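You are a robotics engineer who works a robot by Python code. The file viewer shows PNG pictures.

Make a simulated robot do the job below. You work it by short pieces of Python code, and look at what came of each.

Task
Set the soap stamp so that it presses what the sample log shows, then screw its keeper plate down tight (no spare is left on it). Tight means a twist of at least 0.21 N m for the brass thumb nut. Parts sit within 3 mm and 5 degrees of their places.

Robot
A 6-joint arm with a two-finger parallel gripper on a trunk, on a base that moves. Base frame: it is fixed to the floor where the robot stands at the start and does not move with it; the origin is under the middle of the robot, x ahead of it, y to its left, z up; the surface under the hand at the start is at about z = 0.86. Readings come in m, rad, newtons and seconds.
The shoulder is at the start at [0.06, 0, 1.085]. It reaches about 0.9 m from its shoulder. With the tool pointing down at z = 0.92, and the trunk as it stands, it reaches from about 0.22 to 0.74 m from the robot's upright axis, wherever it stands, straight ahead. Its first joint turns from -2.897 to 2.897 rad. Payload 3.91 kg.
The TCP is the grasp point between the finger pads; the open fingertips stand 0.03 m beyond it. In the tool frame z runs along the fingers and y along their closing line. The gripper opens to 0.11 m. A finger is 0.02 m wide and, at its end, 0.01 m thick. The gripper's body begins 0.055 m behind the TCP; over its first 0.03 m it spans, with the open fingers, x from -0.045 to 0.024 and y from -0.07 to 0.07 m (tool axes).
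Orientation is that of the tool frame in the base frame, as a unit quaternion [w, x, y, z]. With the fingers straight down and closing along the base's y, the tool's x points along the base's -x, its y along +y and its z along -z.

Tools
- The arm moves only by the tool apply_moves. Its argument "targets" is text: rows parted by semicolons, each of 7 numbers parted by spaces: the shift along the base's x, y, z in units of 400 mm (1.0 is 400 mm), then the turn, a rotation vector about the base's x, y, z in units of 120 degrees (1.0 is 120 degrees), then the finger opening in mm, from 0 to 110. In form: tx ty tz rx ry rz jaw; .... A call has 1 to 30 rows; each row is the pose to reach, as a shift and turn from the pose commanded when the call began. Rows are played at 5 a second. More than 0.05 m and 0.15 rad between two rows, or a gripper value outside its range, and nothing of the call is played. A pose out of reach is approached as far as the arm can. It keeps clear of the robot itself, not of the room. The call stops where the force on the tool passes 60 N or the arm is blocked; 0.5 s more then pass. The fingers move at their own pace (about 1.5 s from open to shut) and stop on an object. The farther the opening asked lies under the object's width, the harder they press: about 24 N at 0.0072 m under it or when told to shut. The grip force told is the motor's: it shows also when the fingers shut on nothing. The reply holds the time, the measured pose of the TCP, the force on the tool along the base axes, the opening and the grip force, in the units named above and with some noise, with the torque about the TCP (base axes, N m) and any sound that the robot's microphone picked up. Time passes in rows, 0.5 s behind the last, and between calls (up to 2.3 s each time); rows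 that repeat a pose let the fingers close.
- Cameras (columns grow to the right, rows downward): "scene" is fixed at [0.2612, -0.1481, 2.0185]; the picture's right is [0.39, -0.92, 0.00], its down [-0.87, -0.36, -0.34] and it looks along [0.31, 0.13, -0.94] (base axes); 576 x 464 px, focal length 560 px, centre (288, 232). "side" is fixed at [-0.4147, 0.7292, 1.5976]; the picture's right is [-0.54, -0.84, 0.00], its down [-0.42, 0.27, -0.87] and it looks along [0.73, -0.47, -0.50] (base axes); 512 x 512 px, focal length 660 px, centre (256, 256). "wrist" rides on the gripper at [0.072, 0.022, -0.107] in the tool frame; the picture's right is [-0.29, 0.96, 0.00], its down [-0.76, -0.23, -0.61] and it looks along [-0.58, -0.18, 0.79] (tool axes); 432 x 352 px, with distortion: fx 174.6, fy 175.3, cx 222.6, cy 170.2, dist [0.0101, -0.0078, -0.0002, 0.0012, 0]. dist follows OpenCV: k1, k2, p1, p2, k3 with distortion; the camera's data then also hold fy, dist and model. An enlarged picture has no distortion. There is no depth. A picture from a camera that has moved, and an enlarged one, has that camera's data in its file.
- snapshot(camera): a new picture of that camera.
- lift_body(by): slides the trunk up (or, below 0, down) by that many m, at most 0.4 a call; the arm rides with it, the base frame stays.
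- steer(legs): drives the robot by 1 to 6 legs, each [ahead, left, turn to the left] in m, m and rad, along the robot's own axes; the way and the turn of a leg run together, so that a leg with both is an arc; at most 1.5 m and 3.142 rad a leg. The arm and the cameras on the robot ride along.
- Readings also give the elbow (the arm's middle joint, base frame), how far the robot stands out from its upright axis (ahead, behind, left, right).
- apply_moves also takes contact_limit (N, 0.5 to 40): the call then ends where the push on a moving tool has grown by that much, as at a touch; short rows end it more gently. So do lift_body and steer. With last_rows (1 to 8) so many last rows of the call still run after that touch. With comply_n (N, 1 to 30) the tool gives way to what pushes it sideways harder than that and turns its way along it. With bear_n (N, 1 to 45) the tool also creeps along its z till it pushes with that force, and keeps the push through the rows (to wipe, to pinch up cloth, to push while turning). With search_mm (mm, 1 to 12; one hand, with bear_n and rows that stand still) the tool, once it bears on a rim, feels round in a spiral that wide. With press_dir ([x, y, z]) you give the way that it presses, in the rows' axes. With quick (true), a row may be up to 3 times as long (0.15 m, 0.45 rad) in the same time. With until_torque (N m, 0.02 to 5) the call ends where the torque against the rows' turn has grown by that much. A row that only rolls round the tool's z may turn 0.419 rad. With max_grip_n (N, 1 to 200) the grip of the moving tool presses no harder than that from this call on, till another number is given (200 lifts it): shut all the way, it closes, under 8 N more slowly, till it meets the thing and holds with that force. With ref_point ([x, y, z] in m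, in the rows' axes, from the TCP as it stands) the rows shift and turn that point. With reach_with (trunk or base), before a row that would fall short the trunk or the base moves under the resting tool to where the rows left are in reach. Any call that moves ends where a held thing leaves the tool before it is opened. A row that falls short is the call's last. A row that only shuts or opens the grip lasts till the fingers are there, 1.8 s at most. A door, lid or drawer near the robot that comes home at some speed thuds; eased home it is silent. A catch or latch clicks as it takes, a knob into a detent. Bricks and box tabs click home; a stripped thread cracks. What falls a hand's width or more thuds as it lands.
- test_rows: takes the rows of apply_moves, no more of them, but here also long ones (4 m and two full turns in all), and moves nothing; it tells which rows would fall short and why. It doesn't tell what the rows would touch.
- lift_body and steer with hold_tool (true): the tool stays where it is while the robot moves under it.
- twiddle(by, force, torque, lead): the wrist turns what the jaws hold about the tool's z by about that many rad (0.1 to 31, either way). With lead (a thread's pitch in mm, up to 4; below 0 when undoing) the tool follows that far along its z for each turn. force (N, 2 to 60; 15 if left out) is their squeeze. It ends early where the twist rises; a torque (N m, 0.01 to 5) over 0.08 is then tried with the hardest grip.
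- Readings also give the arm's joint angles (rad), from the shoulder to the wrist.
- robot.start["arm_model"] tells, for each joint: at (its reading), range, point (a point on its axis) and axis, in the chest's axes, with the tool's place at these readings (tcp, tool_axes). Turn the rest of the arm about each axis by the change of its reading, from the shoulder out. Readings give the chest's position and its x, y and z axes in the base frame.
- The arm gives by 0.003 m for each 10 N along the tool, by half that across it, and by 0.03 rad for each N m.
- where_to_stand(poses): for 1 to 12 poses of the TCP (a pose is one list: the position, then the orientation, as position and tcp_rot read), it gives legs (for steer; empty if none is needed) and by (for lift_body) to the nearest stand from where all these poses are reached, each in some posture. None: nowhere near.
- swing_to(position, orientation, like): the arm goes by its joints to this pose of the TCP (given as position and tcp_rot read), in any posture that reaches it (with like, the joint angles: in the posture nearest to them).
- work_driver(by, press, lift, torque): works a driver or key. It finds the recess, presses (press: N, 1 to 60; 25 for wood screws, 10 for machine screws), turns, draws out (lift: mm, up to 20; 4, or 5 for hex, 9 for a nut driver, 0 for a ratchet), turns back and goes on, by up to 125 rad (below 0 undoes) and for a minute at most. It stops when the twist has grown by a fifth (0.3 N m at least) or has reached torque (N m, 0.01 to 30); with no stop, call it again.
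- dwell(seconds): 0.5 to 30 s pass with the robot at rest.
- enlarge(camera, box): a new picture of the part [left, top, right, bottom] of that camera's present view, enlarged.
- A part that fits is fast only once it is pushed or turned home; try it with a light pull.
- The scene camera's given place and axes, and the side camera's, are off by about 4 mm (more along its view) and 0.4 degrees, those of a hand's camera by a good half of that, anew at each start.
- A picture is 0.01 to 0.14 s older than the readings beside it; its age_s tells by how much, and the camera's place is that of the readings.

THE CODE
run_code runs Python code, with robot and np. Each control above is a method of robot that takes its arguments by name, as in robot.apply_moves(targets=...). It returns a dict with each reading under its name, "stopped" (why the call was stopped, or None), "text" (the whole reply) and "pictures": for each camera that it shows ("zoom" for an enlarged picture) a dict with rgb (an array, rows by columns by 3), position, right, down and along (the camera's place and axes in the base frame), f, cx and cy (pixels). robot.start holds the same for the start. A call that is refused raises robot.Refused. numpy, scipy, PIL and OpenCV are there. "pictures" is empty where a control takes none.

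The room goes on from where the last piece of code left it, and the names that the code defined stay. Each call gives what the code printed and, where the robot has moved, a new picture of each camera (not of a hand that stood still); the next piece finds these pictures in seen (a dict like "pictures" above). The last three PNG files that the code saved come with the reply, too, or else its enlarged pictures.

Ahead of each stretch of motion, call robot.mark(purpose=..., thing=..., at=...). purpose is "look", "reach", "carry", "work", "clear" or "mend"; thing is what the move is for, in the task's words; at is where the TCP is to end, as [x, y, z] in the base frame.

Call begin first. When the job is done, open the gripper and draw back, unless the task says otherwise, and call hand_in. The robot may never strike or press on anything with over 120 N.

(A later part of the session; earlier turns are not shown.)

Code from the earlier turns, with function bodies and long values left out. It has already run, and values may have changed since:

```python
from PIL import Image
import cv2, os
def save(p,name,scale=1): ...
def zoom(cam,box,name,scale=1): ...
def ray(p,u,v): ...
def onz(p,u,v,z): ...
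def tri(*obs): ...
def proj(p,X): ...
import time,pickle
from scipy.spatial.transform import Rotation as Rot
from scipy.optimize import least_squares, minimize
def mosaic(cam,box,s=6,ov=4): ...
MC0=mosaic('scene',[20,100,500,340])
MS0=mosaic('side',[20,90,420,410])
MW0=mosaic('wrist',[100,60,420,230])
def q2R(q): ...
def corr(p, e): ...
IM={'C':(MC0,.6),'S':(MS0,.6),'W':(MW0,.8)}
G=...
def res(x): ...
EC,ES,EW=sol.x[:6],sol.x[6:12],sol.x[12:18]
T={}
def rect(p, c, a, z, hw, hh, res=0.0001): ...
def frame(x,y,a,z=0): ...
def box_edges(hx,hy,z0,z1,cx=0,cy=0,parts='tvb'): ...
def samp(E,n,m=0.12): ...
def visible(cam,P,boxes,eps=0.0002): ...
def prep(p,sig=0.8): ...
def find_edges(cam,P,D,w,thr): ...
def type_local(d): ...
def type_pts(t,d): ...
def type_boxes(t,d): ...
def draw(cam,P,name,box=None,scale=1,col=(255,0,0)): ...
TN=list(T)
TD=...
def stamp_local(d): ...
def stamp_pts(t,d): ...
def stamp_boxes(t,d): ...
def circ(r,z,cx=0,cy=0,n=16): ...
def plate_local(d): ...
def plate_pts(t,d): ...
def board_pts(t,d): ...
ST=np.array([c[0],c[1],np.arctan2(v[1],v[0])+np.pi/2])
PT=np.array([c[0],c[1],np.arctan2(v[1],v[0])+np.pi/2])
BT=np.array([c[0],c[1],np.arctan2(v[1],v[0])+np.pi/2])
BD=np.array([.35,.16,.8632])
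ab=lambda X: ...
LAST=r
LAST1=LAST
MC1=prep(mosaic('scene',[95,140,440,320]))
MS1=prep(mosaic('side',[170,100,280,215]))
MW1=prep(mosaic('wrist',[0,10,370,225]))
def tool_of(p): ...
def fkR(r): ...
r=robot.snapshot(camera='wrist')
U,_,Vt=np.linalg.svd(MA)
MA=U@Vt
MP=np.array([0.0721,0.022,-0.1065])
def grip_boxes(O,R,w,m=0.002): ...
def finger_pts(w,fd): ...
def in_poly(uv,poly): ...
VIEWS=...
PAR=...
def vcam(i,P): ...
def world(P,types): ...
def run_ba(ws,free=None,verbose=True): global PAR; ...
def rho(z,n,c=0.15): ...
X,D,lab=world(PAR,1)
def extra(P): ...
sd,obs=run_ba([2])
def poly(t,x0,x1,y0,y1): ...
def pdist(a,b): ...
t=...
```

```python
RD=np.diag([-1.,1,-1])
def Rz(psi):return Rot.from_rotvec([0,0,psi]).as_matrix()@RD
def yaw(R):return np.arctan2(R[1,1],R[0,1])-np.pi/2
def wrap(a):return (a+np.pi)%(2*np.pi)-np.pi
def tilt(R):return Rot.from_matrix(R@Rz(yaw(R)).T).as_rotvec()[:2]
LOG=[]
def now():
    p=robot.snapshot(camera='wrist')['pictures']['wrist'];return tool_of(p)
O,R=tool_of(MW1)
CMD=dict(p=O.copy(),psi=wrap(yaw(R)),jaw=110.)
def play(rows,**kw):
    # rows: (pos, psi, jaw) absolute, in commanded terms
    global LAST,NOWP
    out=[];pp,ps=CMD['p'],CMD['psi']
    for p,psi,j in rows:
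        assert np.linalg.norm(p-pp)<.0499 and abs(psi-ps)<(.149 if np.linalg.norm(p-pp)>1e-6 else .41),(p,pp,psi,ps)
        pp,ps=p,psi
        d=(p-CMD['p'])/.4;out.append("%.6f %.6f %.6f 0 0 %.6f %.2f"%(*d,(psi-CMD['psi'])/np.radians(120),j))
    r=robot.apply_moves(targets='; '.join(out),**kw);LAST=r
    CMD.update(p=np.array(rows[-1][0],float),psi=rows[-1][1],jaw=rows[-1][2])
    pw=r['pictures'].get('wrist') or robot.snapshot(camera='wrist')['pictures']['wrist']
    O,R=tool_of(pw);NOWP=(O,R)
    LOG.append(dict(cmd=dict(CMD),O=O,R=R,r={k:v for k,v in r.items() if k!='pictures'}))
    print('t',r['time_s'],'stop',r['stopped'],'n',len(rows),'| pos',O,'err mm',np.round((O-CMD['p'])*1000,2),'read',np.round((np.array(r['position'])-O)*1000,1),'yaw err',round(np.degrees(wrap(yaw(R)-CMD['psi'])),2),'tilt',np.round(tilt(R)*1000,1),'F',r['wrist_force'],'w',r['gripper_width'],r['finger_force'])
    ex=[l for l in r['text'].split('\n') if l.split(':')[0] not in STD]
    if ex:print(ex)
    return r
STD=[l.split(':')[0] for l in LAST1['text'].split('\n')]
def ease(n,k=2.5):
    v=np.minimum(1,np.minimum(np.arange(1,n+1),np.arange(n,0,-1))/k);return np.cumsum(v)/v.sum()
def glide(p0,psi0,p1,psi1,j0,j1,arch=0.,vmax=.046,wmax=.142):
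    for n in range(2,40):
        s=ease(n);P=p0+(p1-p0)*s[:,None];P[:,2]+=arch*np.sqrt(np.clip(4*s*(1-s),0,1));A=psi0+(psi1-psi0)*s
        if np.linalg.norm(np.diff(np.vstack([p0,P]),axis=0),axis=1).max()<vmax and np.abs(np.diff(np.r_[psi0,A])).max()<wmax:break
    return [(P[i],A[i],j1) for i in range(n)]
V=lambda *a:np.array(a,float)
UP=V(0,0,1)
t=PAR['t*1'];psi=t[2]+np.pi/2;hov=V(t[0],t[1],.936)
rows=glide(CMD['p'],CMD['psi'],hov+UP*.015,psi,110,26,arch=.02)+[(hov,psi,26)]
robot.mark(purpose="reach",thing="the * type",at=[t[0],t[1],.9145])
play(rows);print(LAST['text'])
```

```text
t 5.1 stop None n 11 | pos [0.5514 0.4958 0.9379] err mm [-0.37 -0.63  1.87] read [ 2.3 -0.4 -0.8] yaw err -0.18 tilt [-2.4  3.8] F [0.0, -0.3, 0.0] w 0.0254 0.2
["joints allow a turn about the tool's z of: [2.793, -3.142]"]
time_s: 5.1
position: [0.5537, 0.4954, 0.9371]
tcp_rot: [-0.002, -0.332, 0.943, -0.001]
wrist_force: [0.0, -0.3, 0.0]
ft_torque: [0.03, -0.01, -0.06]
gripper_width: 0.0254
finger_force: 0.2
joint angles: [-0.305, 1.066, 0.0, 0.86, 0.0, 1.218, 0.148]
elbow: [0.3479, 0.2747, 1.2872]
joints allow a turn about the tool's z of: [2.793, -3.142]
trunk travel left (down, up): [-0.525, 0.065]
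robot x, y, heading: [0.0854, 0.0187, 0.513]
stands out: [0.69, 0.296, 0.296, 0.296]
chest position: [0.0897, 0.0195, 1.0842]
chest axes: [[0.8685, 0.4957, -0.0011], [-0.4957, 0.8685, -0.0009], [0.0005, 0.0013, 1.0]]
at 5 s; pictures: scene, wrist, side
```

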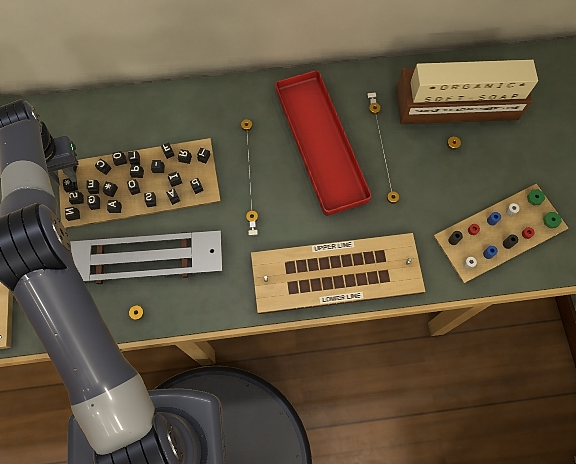

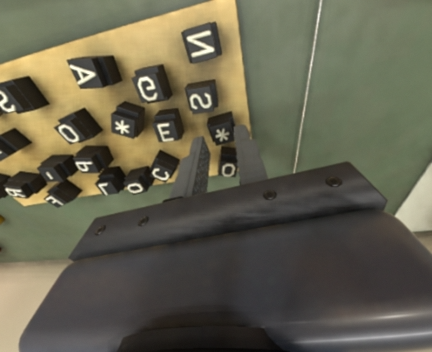

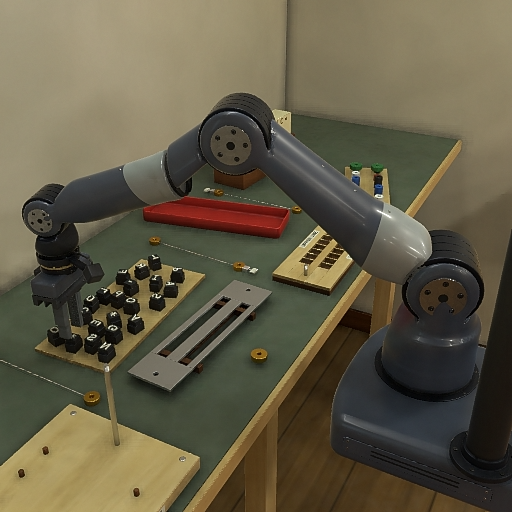

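```python
MW2=prep(mosaic('wrist',[60,10,264,195]),1.2)
MS2=prep(mosaic('side',[25,270,110,355]))
print(MW2['position'],LAST['pictures']['wrist']['position'])
VIEWS.append(dict(p=MW2,k='W',w=.0254,types=list(TN),ws=2));PAR['n5']=np.zeros(6)
save(MW2,'a.png',1.2);save(MS2,'b.png',2)
z=zoom('wrist',[190,105,262,164],'c',3)
```

```text
Traceback (most recent call last):
  File "code18", line 4, in <module>
    print(MW2['position'],LAST['pictures']['wrist']['position'])
                          ~~~~~~~~~~~~~~~~^^^^^^^^^
KeyError: 'wrist'
at 5 s; pictures: 149_zoom.png, 150_zoom.png, 151_zoom.png
```

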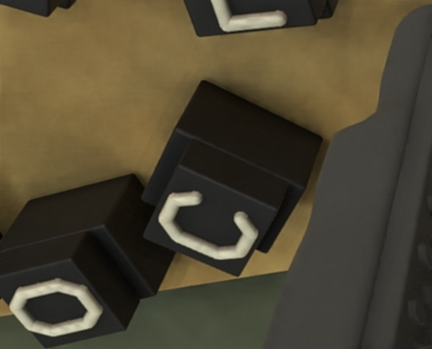

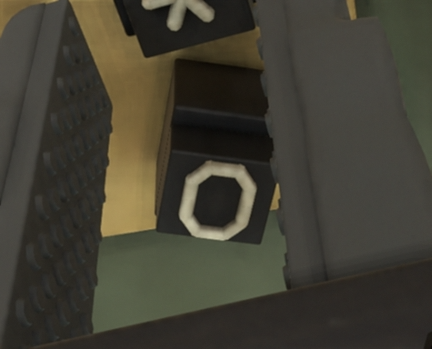

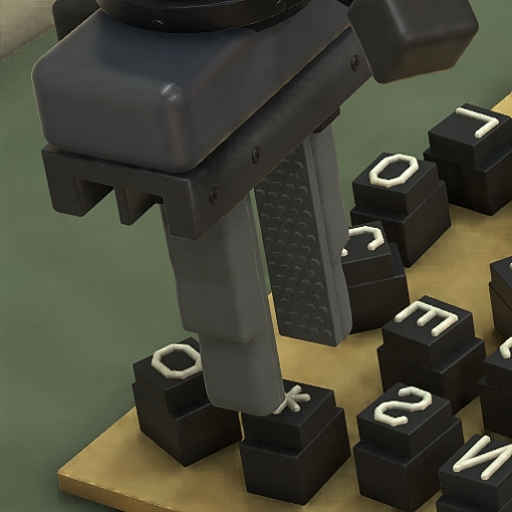

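```python
print(MW2['position'],tool_of(MW2)[0],seen['wrist']['position'])
VIEWS.append(dict(p=MW2,k='W',w=.0254,types=list(TN),ws=2));PAR['n5']=np.zeros(6)
sd,obs=run_ba([8,5,3,2])
for k in ['EC','ES','EW','ST','SD','TD','BD','n3','n4','n5','t*1']:print(k,PAR[k]*1000,sd[k]*1000)
X,D,lab=world(PAR,1)
O,R=tool_of(MW2);FP=O+finger_pts(.0254,(.01,.03,0))[0]@R.T
draw(vcam(5,PAR),X[obs[5][0]],'a.png',scale=1.2)
draw(corr(MW2,PAR['EW']),FP,'b.png',box=[660,600,1224,1110],scale=2.5)
n5=PAR['n5'];cw=vcam(5,PAR);c0=corr(MW2,PAR['EW'])
def true_tool(cam):
    A=np.stack([cam['right'],cam['down'],cam['along']],1);e=PAR['EW']
    R=A@(MA@Rot.from_rotvec(e[3:]).as_matrix()).T;return cam['position']-R@(MP+MA@e[:3]),R
O2,R2=true_tool(cw);print(O2,O)
draw(corr(MS2,PAR['ES']),np.vstack([O2+finger_pts(.0254,(.01,.03,0))[0]@R2.T,type_pts(PAR['t*1'],PAR['TD'])[0]]),'c.png',box=[100,150,450,510],scale=3);
```

```text
[0.4818 0.4681 1.0447] [0.5514 0.4958 0.9379] [0.4818 0.4681 1.0447]
8 [(2670, 0.31), (2211, 0.33), (649, 0.28), (1102, 0.31), (1616, 0.27), (1078, 0.4)]
5 [(2589, 0.22), (2252, 0.27), (604, 0.14), (1115, 0.23), (1630, 0.21), (1078, 0.31)]
3 [(2506, 0.19), (2259, 0.24), (586, 0.11), (1100, 0.2), (1582, 0.19), (1066, 0.27)]
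2 [(2475, 0.17), (2206, 0.2), (604, 0.1), (1065, 0.18), (1549, 0.18), (1044, 0.23)]
EC [ 1.1757 -0.7216  7.9619 -1.0925 -0.4836 -3.3232] [0.8795 0.9884 0.683  0.8153 0.6642 0.8333]
ES [ 4.1596  1.6607  0.2654  0.8237 -5.553  -3.3701] [1.0318 0.6229 0.6858 0.3696 0.8698 0.549 ]
EW [ 0.4881  1.1971  2.2779 -4.4574  1.7993  0.92  ] [0.314  0.3369 0.5912 0.7088 0.7321 0.8022]
ST [ 598.0179 -121.4733  526.3061] [0.5566 0.4047 0.905 ]
SD [352.6039 129.7526 877.0354  23.9892  27.1151  23.9926  21.9819   6.5314 858.7969] [0.1958 0.0937 0.5935 0.0525 0.0471 0.0091 0.0249 0.1473 0.6162]
TD [ 19.7395  25.5942  18.6932 866.7312 883.9067 893.0365] [0.0264 0.0418 0.0488 0.6099 0.6051 0.6026]
BD [349.7417 159.6207 865.9695] [0.1992 0.1575 0.6142]
n3 [ 0.2117  0.0306 -0.4632  0.329   0.8467  0.8855] [0.2357 0.2532 0.2302 0.572  0.4953 0.4557]
n4 [-0.2158  0.404  -0.4968 -0.365  -0.7254 -0.477 ] [0.2121 0.2217 0.195  0.5471 0.4916 0.4439]
n5 [-0.0424 -0.4968  0.9153 -0.127  -0.069  -0.4396] [0.2475 0.2459 0.2318 0.6107 0.5827 0.5207]
t*1 [ 551.6148  496.3425 -898.1476] [0.4738 0.3959 6.7094]
[0.5516 0.4958 0.9368] [0.5514 0.4958 0.9379]
at 5 s; pictures: a.png, b.png, c.png
```

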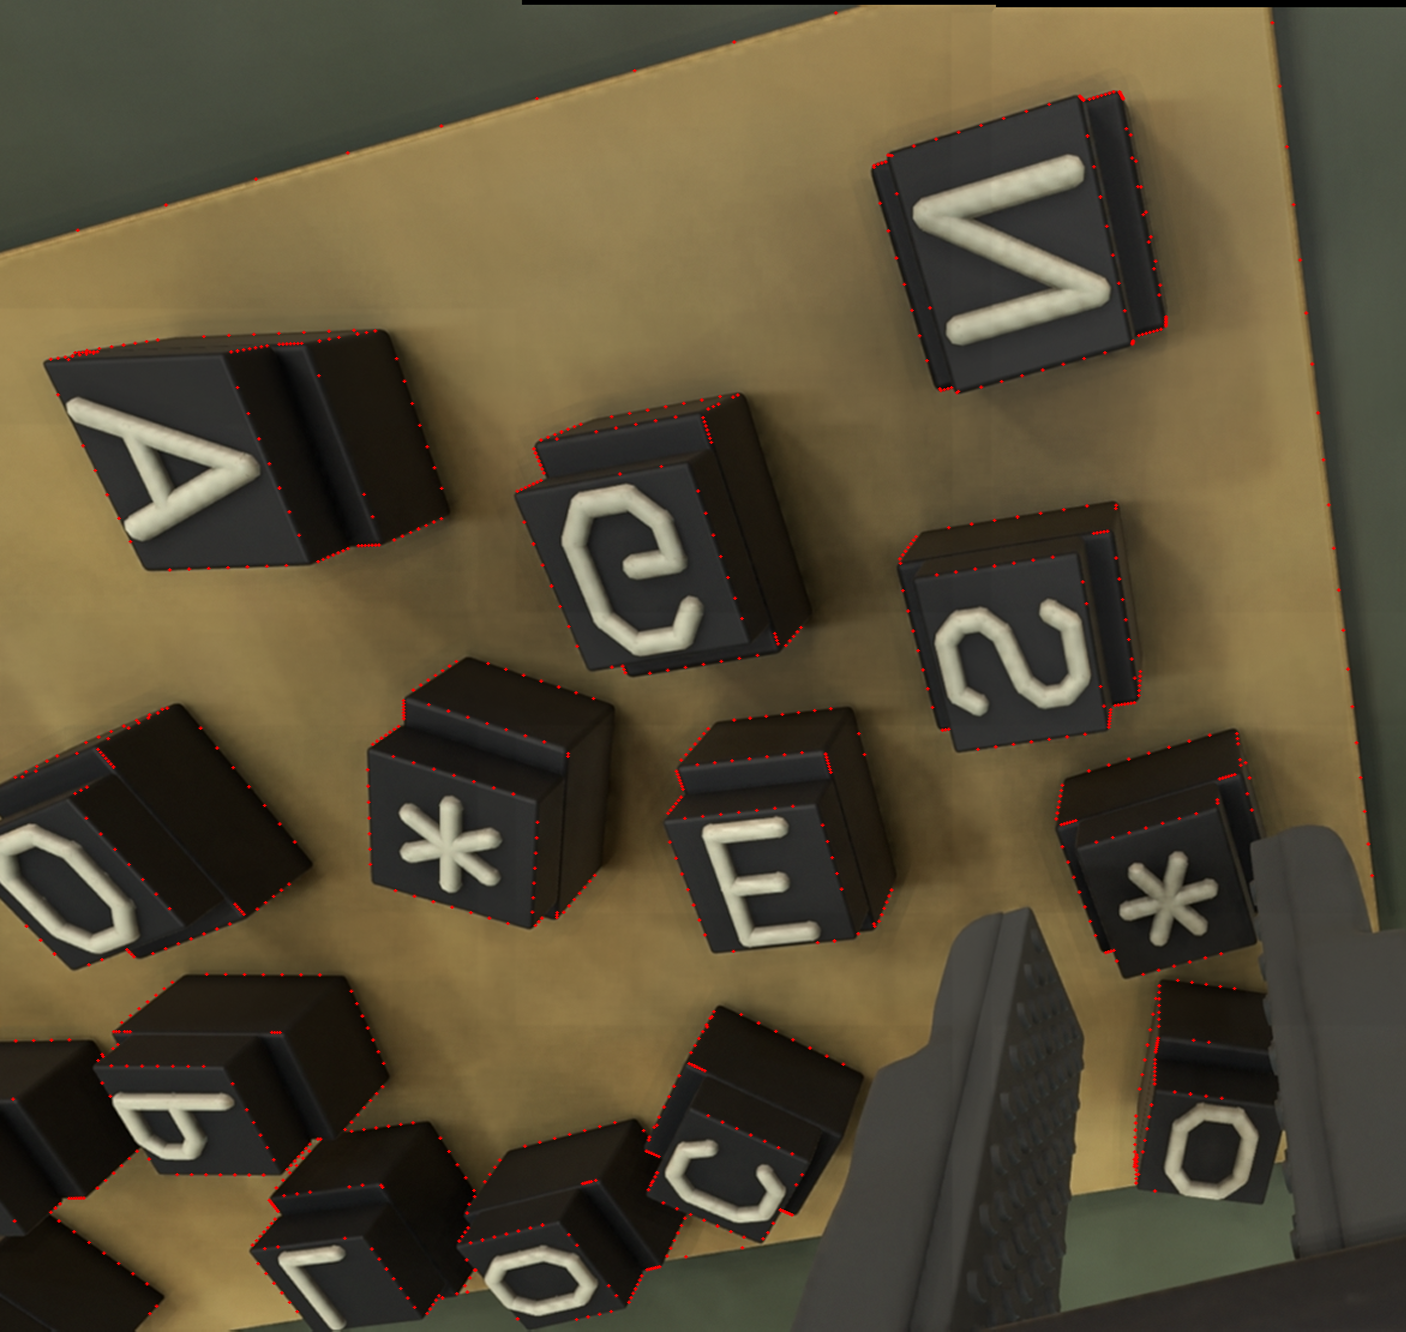

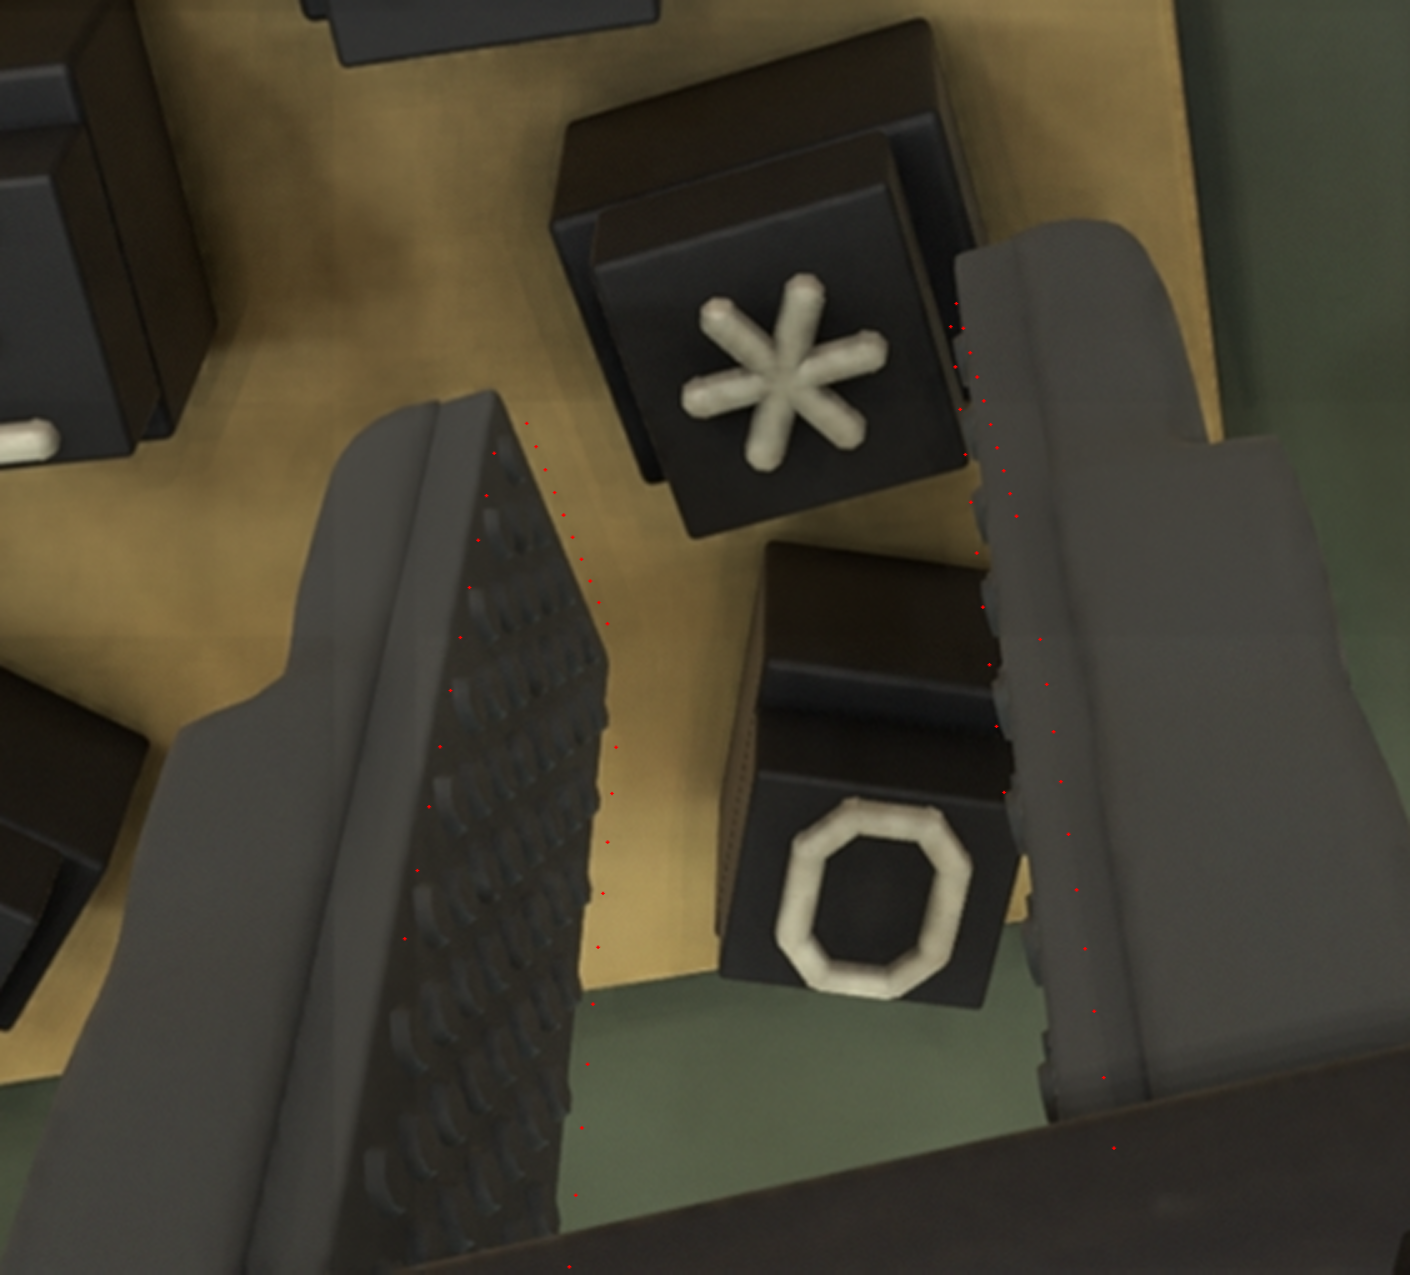

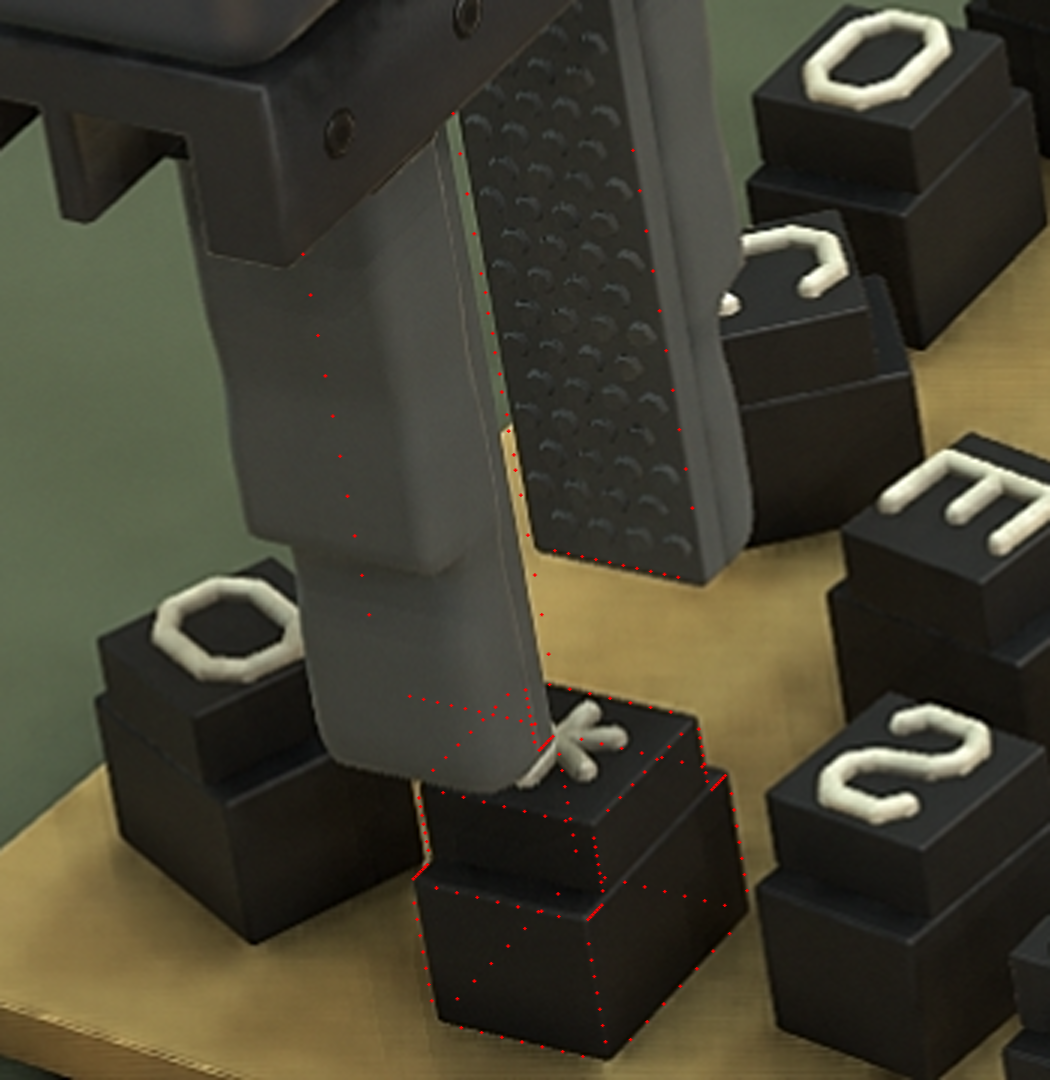

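```python
PAR['SD']=np.array([.34989,.12981,.8770,.02114,.02713,.024,.022,.0065,.8588]);PAR['ST']=np.array([.59697,-.1206,.5258])
PAR['FD']=np.array([.0098,.03,.0004])
def mount(e):return MP+MA@e[:3],MA@Rot.from_rotvec(e[3:]).as_matrix()
def true_tool(cam,e=None):
    mp,ma=mount(PAR['EW'] if e is None else e)
    R=np.stack([cam['right'],cam['down'],cam['along']],1)@ma.T;return cam['position']-R@mp,R
for m in(MS1,MS2):prep(m)
def finger_pts(w,fd,which):
    hx,zt,dy=fd;E=[]
    for s,k in which:
        y=s*(w/2+dy)
        E.append({'far':[(-hx,y,-.005),(-hx,y,zt)],'tip':[(-hx,y,zt),(hx,y,zt)],'near':[(hx,y,-.005),(hx,y,zt)],'end':[(hx,y,zt),(hx,y+s*.003,zt)]}[k])
    return samp(E,10,0.15)
ALL=[(s,k) for s in(-1,1) for k in('tip','near','end')]
FV=[(3,'W',MW0,.110,ALL),(4,'W',MW1,.110,ALL),(5,'W',MW2,.0256,[(-1,'tip'),(-1,'near'),(-1,'end'),(1,'end'),(-1,'far')]),
    (3,'S',MS0,.110,[(-1,'far'),(-1,'tip'),(-1,'near'),(1,'near')]),(4,'S',MS1,.110,[(-1,'far'),(-1,'tip'),(-1,'near'),(1,'near')]),(5,'S',MS2,.0256,[(-1,'far'),(-1,'tip'),(-1,'near'),(1,'near')])]
def fproj(f,P):
    i,k,p,w,which=f;O,R=true_tool(vcam(i,P),P['EW']);X,D=finger_pts(w,P['FD'],which)
    return (vcam(i,P) if k=='W' else corr(p,P['E'+k])),O+X@R.T,D@R.T
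FOBS=[]
def find_fingers(w):
    FOBS.clear()
    for f in FV:
        cam,X,D=fproj(f,PAR);q,nn,ok,b=find_edges(cam,X,D,w*(1.5 if f[1]=='W' else 1),5);FOBS.append((q,nn,ok))
READ={3:np.array(robot.start['position']),4:np.array(LAST1['position']),5:np.array(LAST['position'])}
def extra(P):
    R=[[(P['SD'][5]-.024)/1e-5,(P['PD'][6]-.15)/1e-4,(P['SD'][3]-.02114)/1e-5,(P['FD'][1]-.03)/1e-5,(P['FD'][0]-.0099)/2e-4]]
    for f,(q,nn,ok) in zip(FV,FOBS):
        cam,X,D=fproj(f,P);e=((proj(cam,X)-q)*nn).sum(1)[ok]/2.5;R.append(np.sign(e)*np.sqrt(2*.2*(np.sqrt(1+e*e/.2)-1)))
    for i,X in READ.items():R.append((true_tool(vcam(i,P),P['EW'])[0]-X)/.001)
    return R
import inspect
def run_ba(ws,free=None,verbose=True):
    global PAR
    keys=[k for k in PAR if free is None or k in free];sz=[len(PAR[k]) for k in keys]
    def unpack(x):
        P=dict(PAR);o=0
        for k,s in zip(keys,sz):P[k]=x[o:o+s];o+=s
        return P
    for w in ws:
        find_fingers(max(w,3))
        X,D,lab=world(PAR,1);obs=[]
        for i,v in enumerate(VIEWS):
            cam=vcam(i,PAR);boxes=stamp_boxes(PAR['ST'],PAR['SD'])+sum([type_boxes(PAR['t'+n],PAR['TD']) for n in TN if n not in v.get('gone',[])],[])+v.get('boxes',[])
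            if v['k']=='W':boxes=boxes+grip_boxes(*true_tool(cam),v['w'])
            use=np.isin(lab,v.get('objs',['stamp','plate','board'])+v['types'])&((X-cam['position'])@cam['along']>.05)
            idx=np.where(use)[0];uv=proj(cam,X[idx]);H,W=cam['rgb'].shape[:2]
            idx=idx[(uv[:,0]>10)&(uv[:,1]>10)&(uv[:,0]<W-10)&(uv[:,1]<H-10)]
            idx=idx[visible(cam,X[idx],boxes)]
            if 'mask' in v:idx=idx[~in_poly(proj(cam,X[idx]),v['mask'])]
            q,nn,ok,b=find_edges(cam,X[idx],D[idx],w*v.get('ws',1),12 if v['k']!='W' else 8)
            lum=np.max([cv2.remap(cam['g'][...,2],(q[:,:1]+k*nn[:,:1]).astype(np.float32),(q[:,1:]+k*nn[:,1:]).astype(np.float32),cv2.INTER_LINEAR)[:,0] for k in(-3,3)],0)
            ok&=~(np.isin(lab[idx],TN)&(lum>(105 if v['k']!='W' else 125)))
            obs.append((idx[ok],q[ok],nn[ok]))
        def r(x,parts=False):
            P=unpack(x);X=world(P,None)
            R=[((proj(vcam(i,P),X[idx])-q)*nn).sum(1)/(1.5*VIEWS[i].get('ws',1)) for i,(idx,q,nn) in enumerate(obs)]
            if parts:return R
            R+=[P['EC']/np.array([.003,.003,.006,.005,.005,.005]),P['ES']/np.array([.003,.003,.006,.005,.005,.005]),P['EW']/np.array([.002,.002,.003,.003,.003,.003])]
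            R+=[P[k]/np.array([.0008]*3+[.0015]*3) for k in P if k[0]=='n']
            R+=[[(P['TD'][3]-P['BD'][2])/2e-4]]+extra(P)
            return np.concatenate(R)
        s=least_squares(r,np.concatenate([PAR[k] for k in keys]),x_scale=1e-3,loss=lambda z:rho(z,sum(len(o[0]) for o in obs)),max_nfev=12)
        PAR={k:np.array(v) for k,v in unpack(s.x).items()}
        if verbose:print(w,[(len(a),round(float(np.median(np.abs(a)))*1.5,2)) for a in r(s.x,True)])
    cov=np.linalg.pinv(s.jac.T@s.jac);sd=unpack(np.sqrt(np.diag(cov)))
    return sd,obs
run_ba([3,3],free=['ST'],verbose=False)
sd,obs=run_ba([4,3,3,2,2])
for k in ['EC','ES','EW','FD','ST','SD','TD','BD','PT','PD','n3','n4','n5','t*1']:print(k,PAR[k]*1000,sd[k]*1000)
ims=[]
for f in FV:
    cam,X,D=fproj(f,PAR);im=draw(cam,X,None,scale=2);k=500/im.shape[0];ims.append(cv2.resize(im,None,fx=k,fy=k,interpolation=cv2.INTER_AREA)[:499])
Image.fromarray(ims[1]).save('a.png');Image.fromarray(np.hstack(ims[2:])).save('b.png')
X,D,lab=world(PAR,1);draw(vcam(2,PAR),X[obs[2][0]],'c.png',scale=0.8);
for i in(3,4,5):O,R=true_tool(vcam(i,PAR));print(O,np.degrees(wrap(yaw(R))),tilt(R)*1000)
print(CMD,np.degrees(CMD['psi']))
```

```text
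4 [(2584, 0.21), (2257, 0.24), (642, 0.15), (1091, 0.21), (1671, 0.21), (1064, 0.26)]
3 [(2541, 0.18), (2240, 0.21), (625, 0.12), (1086, 0.2), (1588, 0.2), (1058, 0.24)]
3 [(2552, 0.18), (2246, 0.21), (641, 0.12), (1086, 0.21), (1595, 0.2), (1054, 0.24)]
2 [(2514, 0.17), (2237, 0.21), (642, 0.11), (1051, 0.19), (1565, 0.19), (1035, 0.22)]
2 [(2509, 0.17), (2239, 0.2), (642, 0.11), (1045, 0.18), (1566, 0.19), (1035, 0.22)]
EC [-0.1607 -0.1525  5.6532 -1.1884  0.6492 -0.7554] [0.8449 1.0244 0.6119 0.8099 0.6383 0.9237]
ES [ 1.7918  0.3073 -1.7038  0.6334 -3.2042 -2.278 ] [1.1172 0.5694 0.7458 0.3377 0.9122 0.5914]
EW [ 0.9435  1.5633  0.4163 -3.9426 -0.4575  2.6369] [0.1584 0.1745 0.2193 0.9631 0.9373 0.7641]
FD [ 9.8492 30.      0.7572] [0.0827 0.01   0.0751]
ST [ 595.7509 -120.7024  523.5661] [0.5484 0.4298 1.0012]
SD [349.8164 129.8    878.6379  21.1398  27.1256  23.9969  21.9915   6.5217 860.4133] [0.1834 0.0937 0.4289 0.0098 0.0471 0.0091 0.025  0.1478 0.4545]
TD [ 19.7395  25.5976  18.6948 868.2445 885.4383 894.5637] [0.0265 0.0418 0.0487 0.434  0.4297 0.4277]
BD [349.8066 159.657  867.4795] [0.2042 0.1596 0.4412]
PT [467.1422 274.4538 474.4584] [0.4035 0.3789 1.0325]
PD [339.6899  89.5955 878.7058 214.3491  21.1392  21.9824 149.9883   4.9271] [0.209  0.117  0.4223 0.1368 0.0727 0.0378 0.0785 0.0603]
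n3 [-0.1374  0.019  -0.8332  0.331   0.8384  1.0689] [0.4023 0.4441 0.4026 0.9782 0.8625 0.7769]
n4 [-0.2243  0.793  -0.297  -0.3938 -0.3341 -0.1368] [0.3801 0.3974 0.3689 0.9484 0.8593 0.7773]
n5 [-0.3728 -0.069   1.6982 -1.2707 -0.2288 -0.5821] [0.4304 0.4323 0.4026 1.0743 0.9745 0.8725]
t*1 [ 551.7306  496.1848 -900.5889] [0.4721 0.4188 6.487 ]
[0.4379 0.0027 1.1713] -0.013623691312846414 [0.1236 0.1014]
[0.4662 0.2381 1.1713] 29.764027100230194 [-1.3144 -0.3606]
[0.5526 0.4958 0.9366] 38.71977598496566 [-2.4409  2.4387]
{'p': array([0.5518, 0.4964, 0.936 ]), 'psi': np.float64(0.6785476795497549), 'jaw': 26} 38.8779182365964
at 5 s; pictures: a.png, b.png, c.png
```

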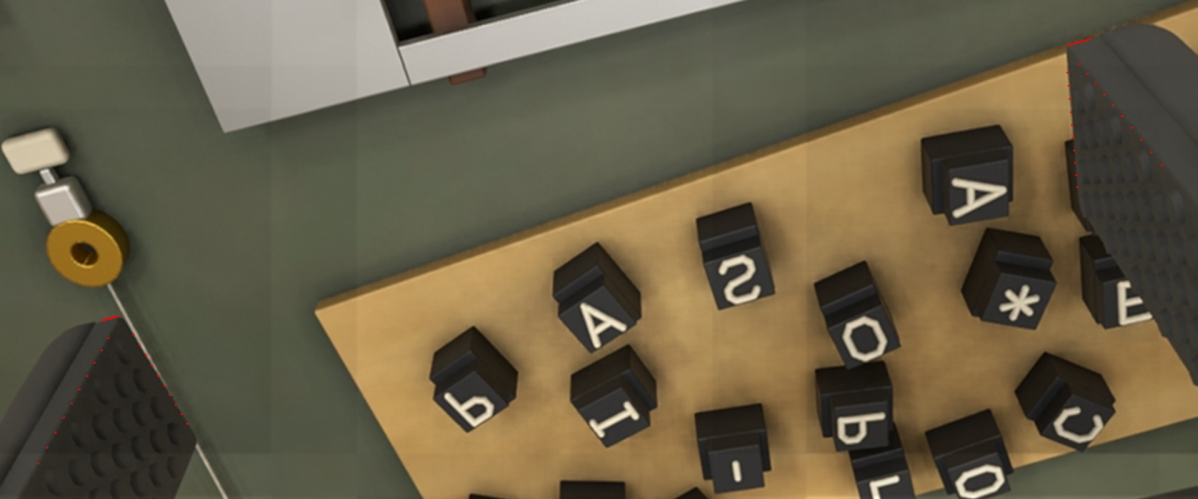

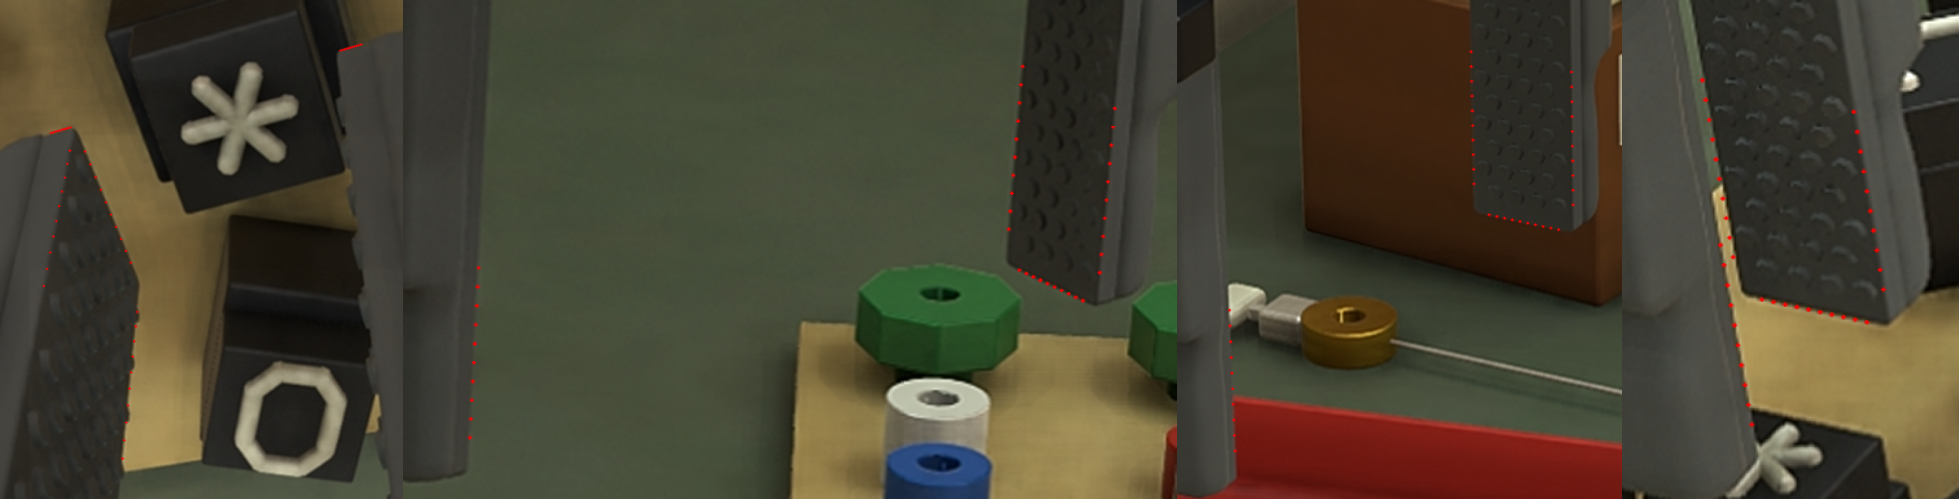

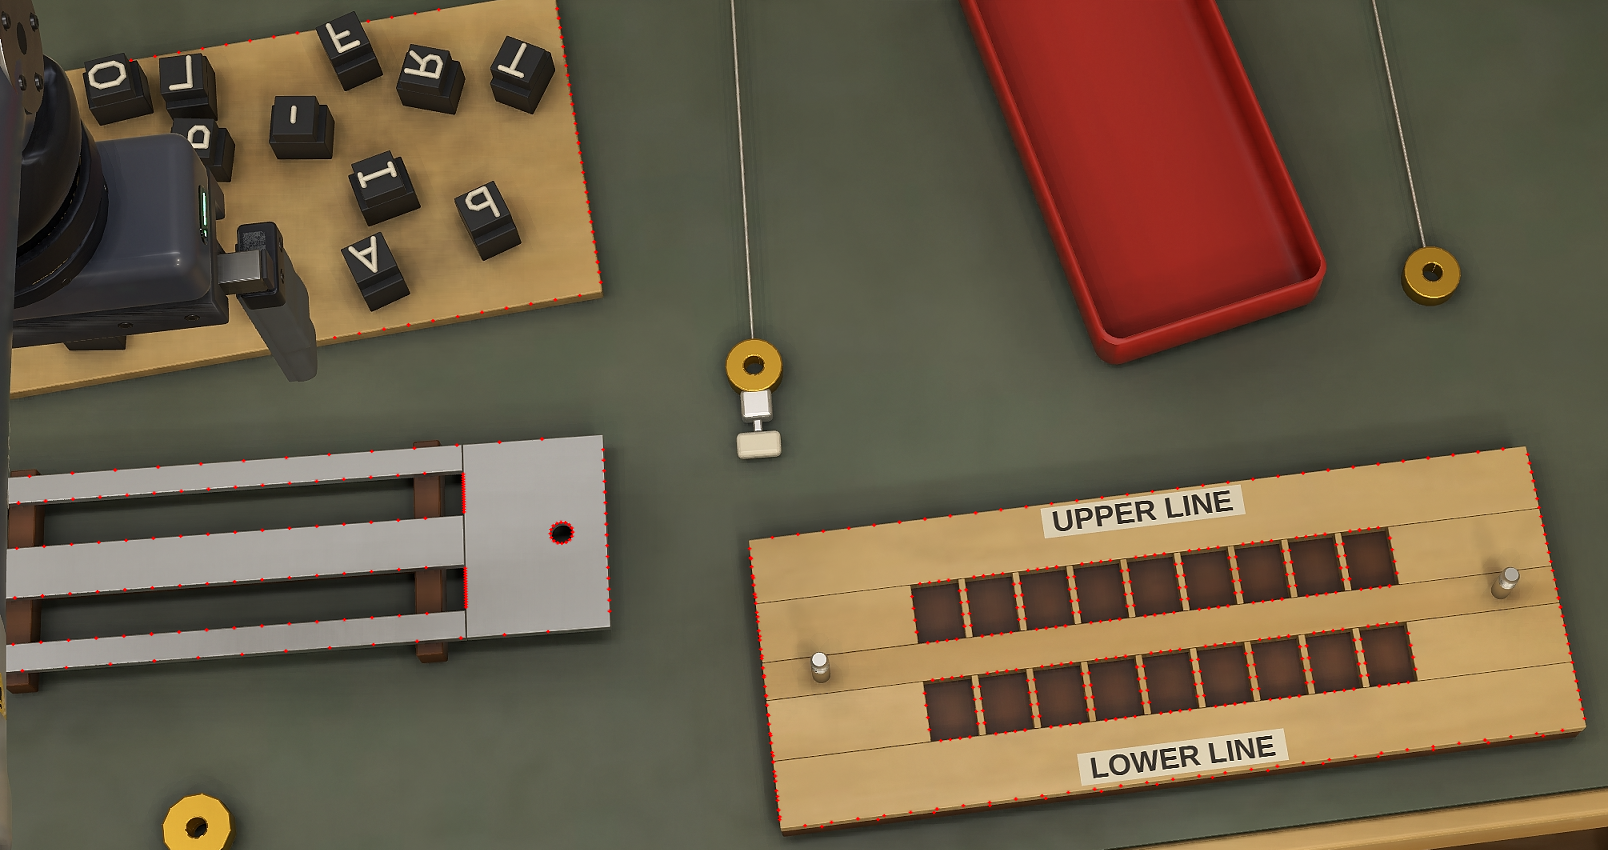

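```python
O,R=true_tool(vcam(5,PAR));OFF=O-CMD['p']
ZG=PAR['TD'][4]+.0013+.03
t=PAR['t*1'];g=V(t[0],t[1],ZG)-OFF;psi=CMD['psi']
robot.mark(purpose="reach",thing="the * type",at=[t[0],t[1],ZG])
play([(g+UP*.008,psi,26),(g,psi,26),(g,psi,11)])
MW3=prep(mosaic('wrist',[130,10,264,170]),1.2);MS3=prep(mosaic('side',[25,280,110,365]))
save(MW3,'a.png',1.2);save(MS3,'b.png',2)
```

```text
t 6.4 stop None n 3 | pos [0.5511 0.4951 0.9179] err mm [ 0.18 -1.66  1.73] read [-0.1  1.4 -1.8] yaw err -0.21 tilt [-0.4 -1.6] F [-0.4, 0.2, 0.4] w 0.0181 18.2
["joints allow a turn about the tool's z of: [2.793, -3.142]"]
at 6 s; pictures: scene, wrist, side, a.png, b.png
```

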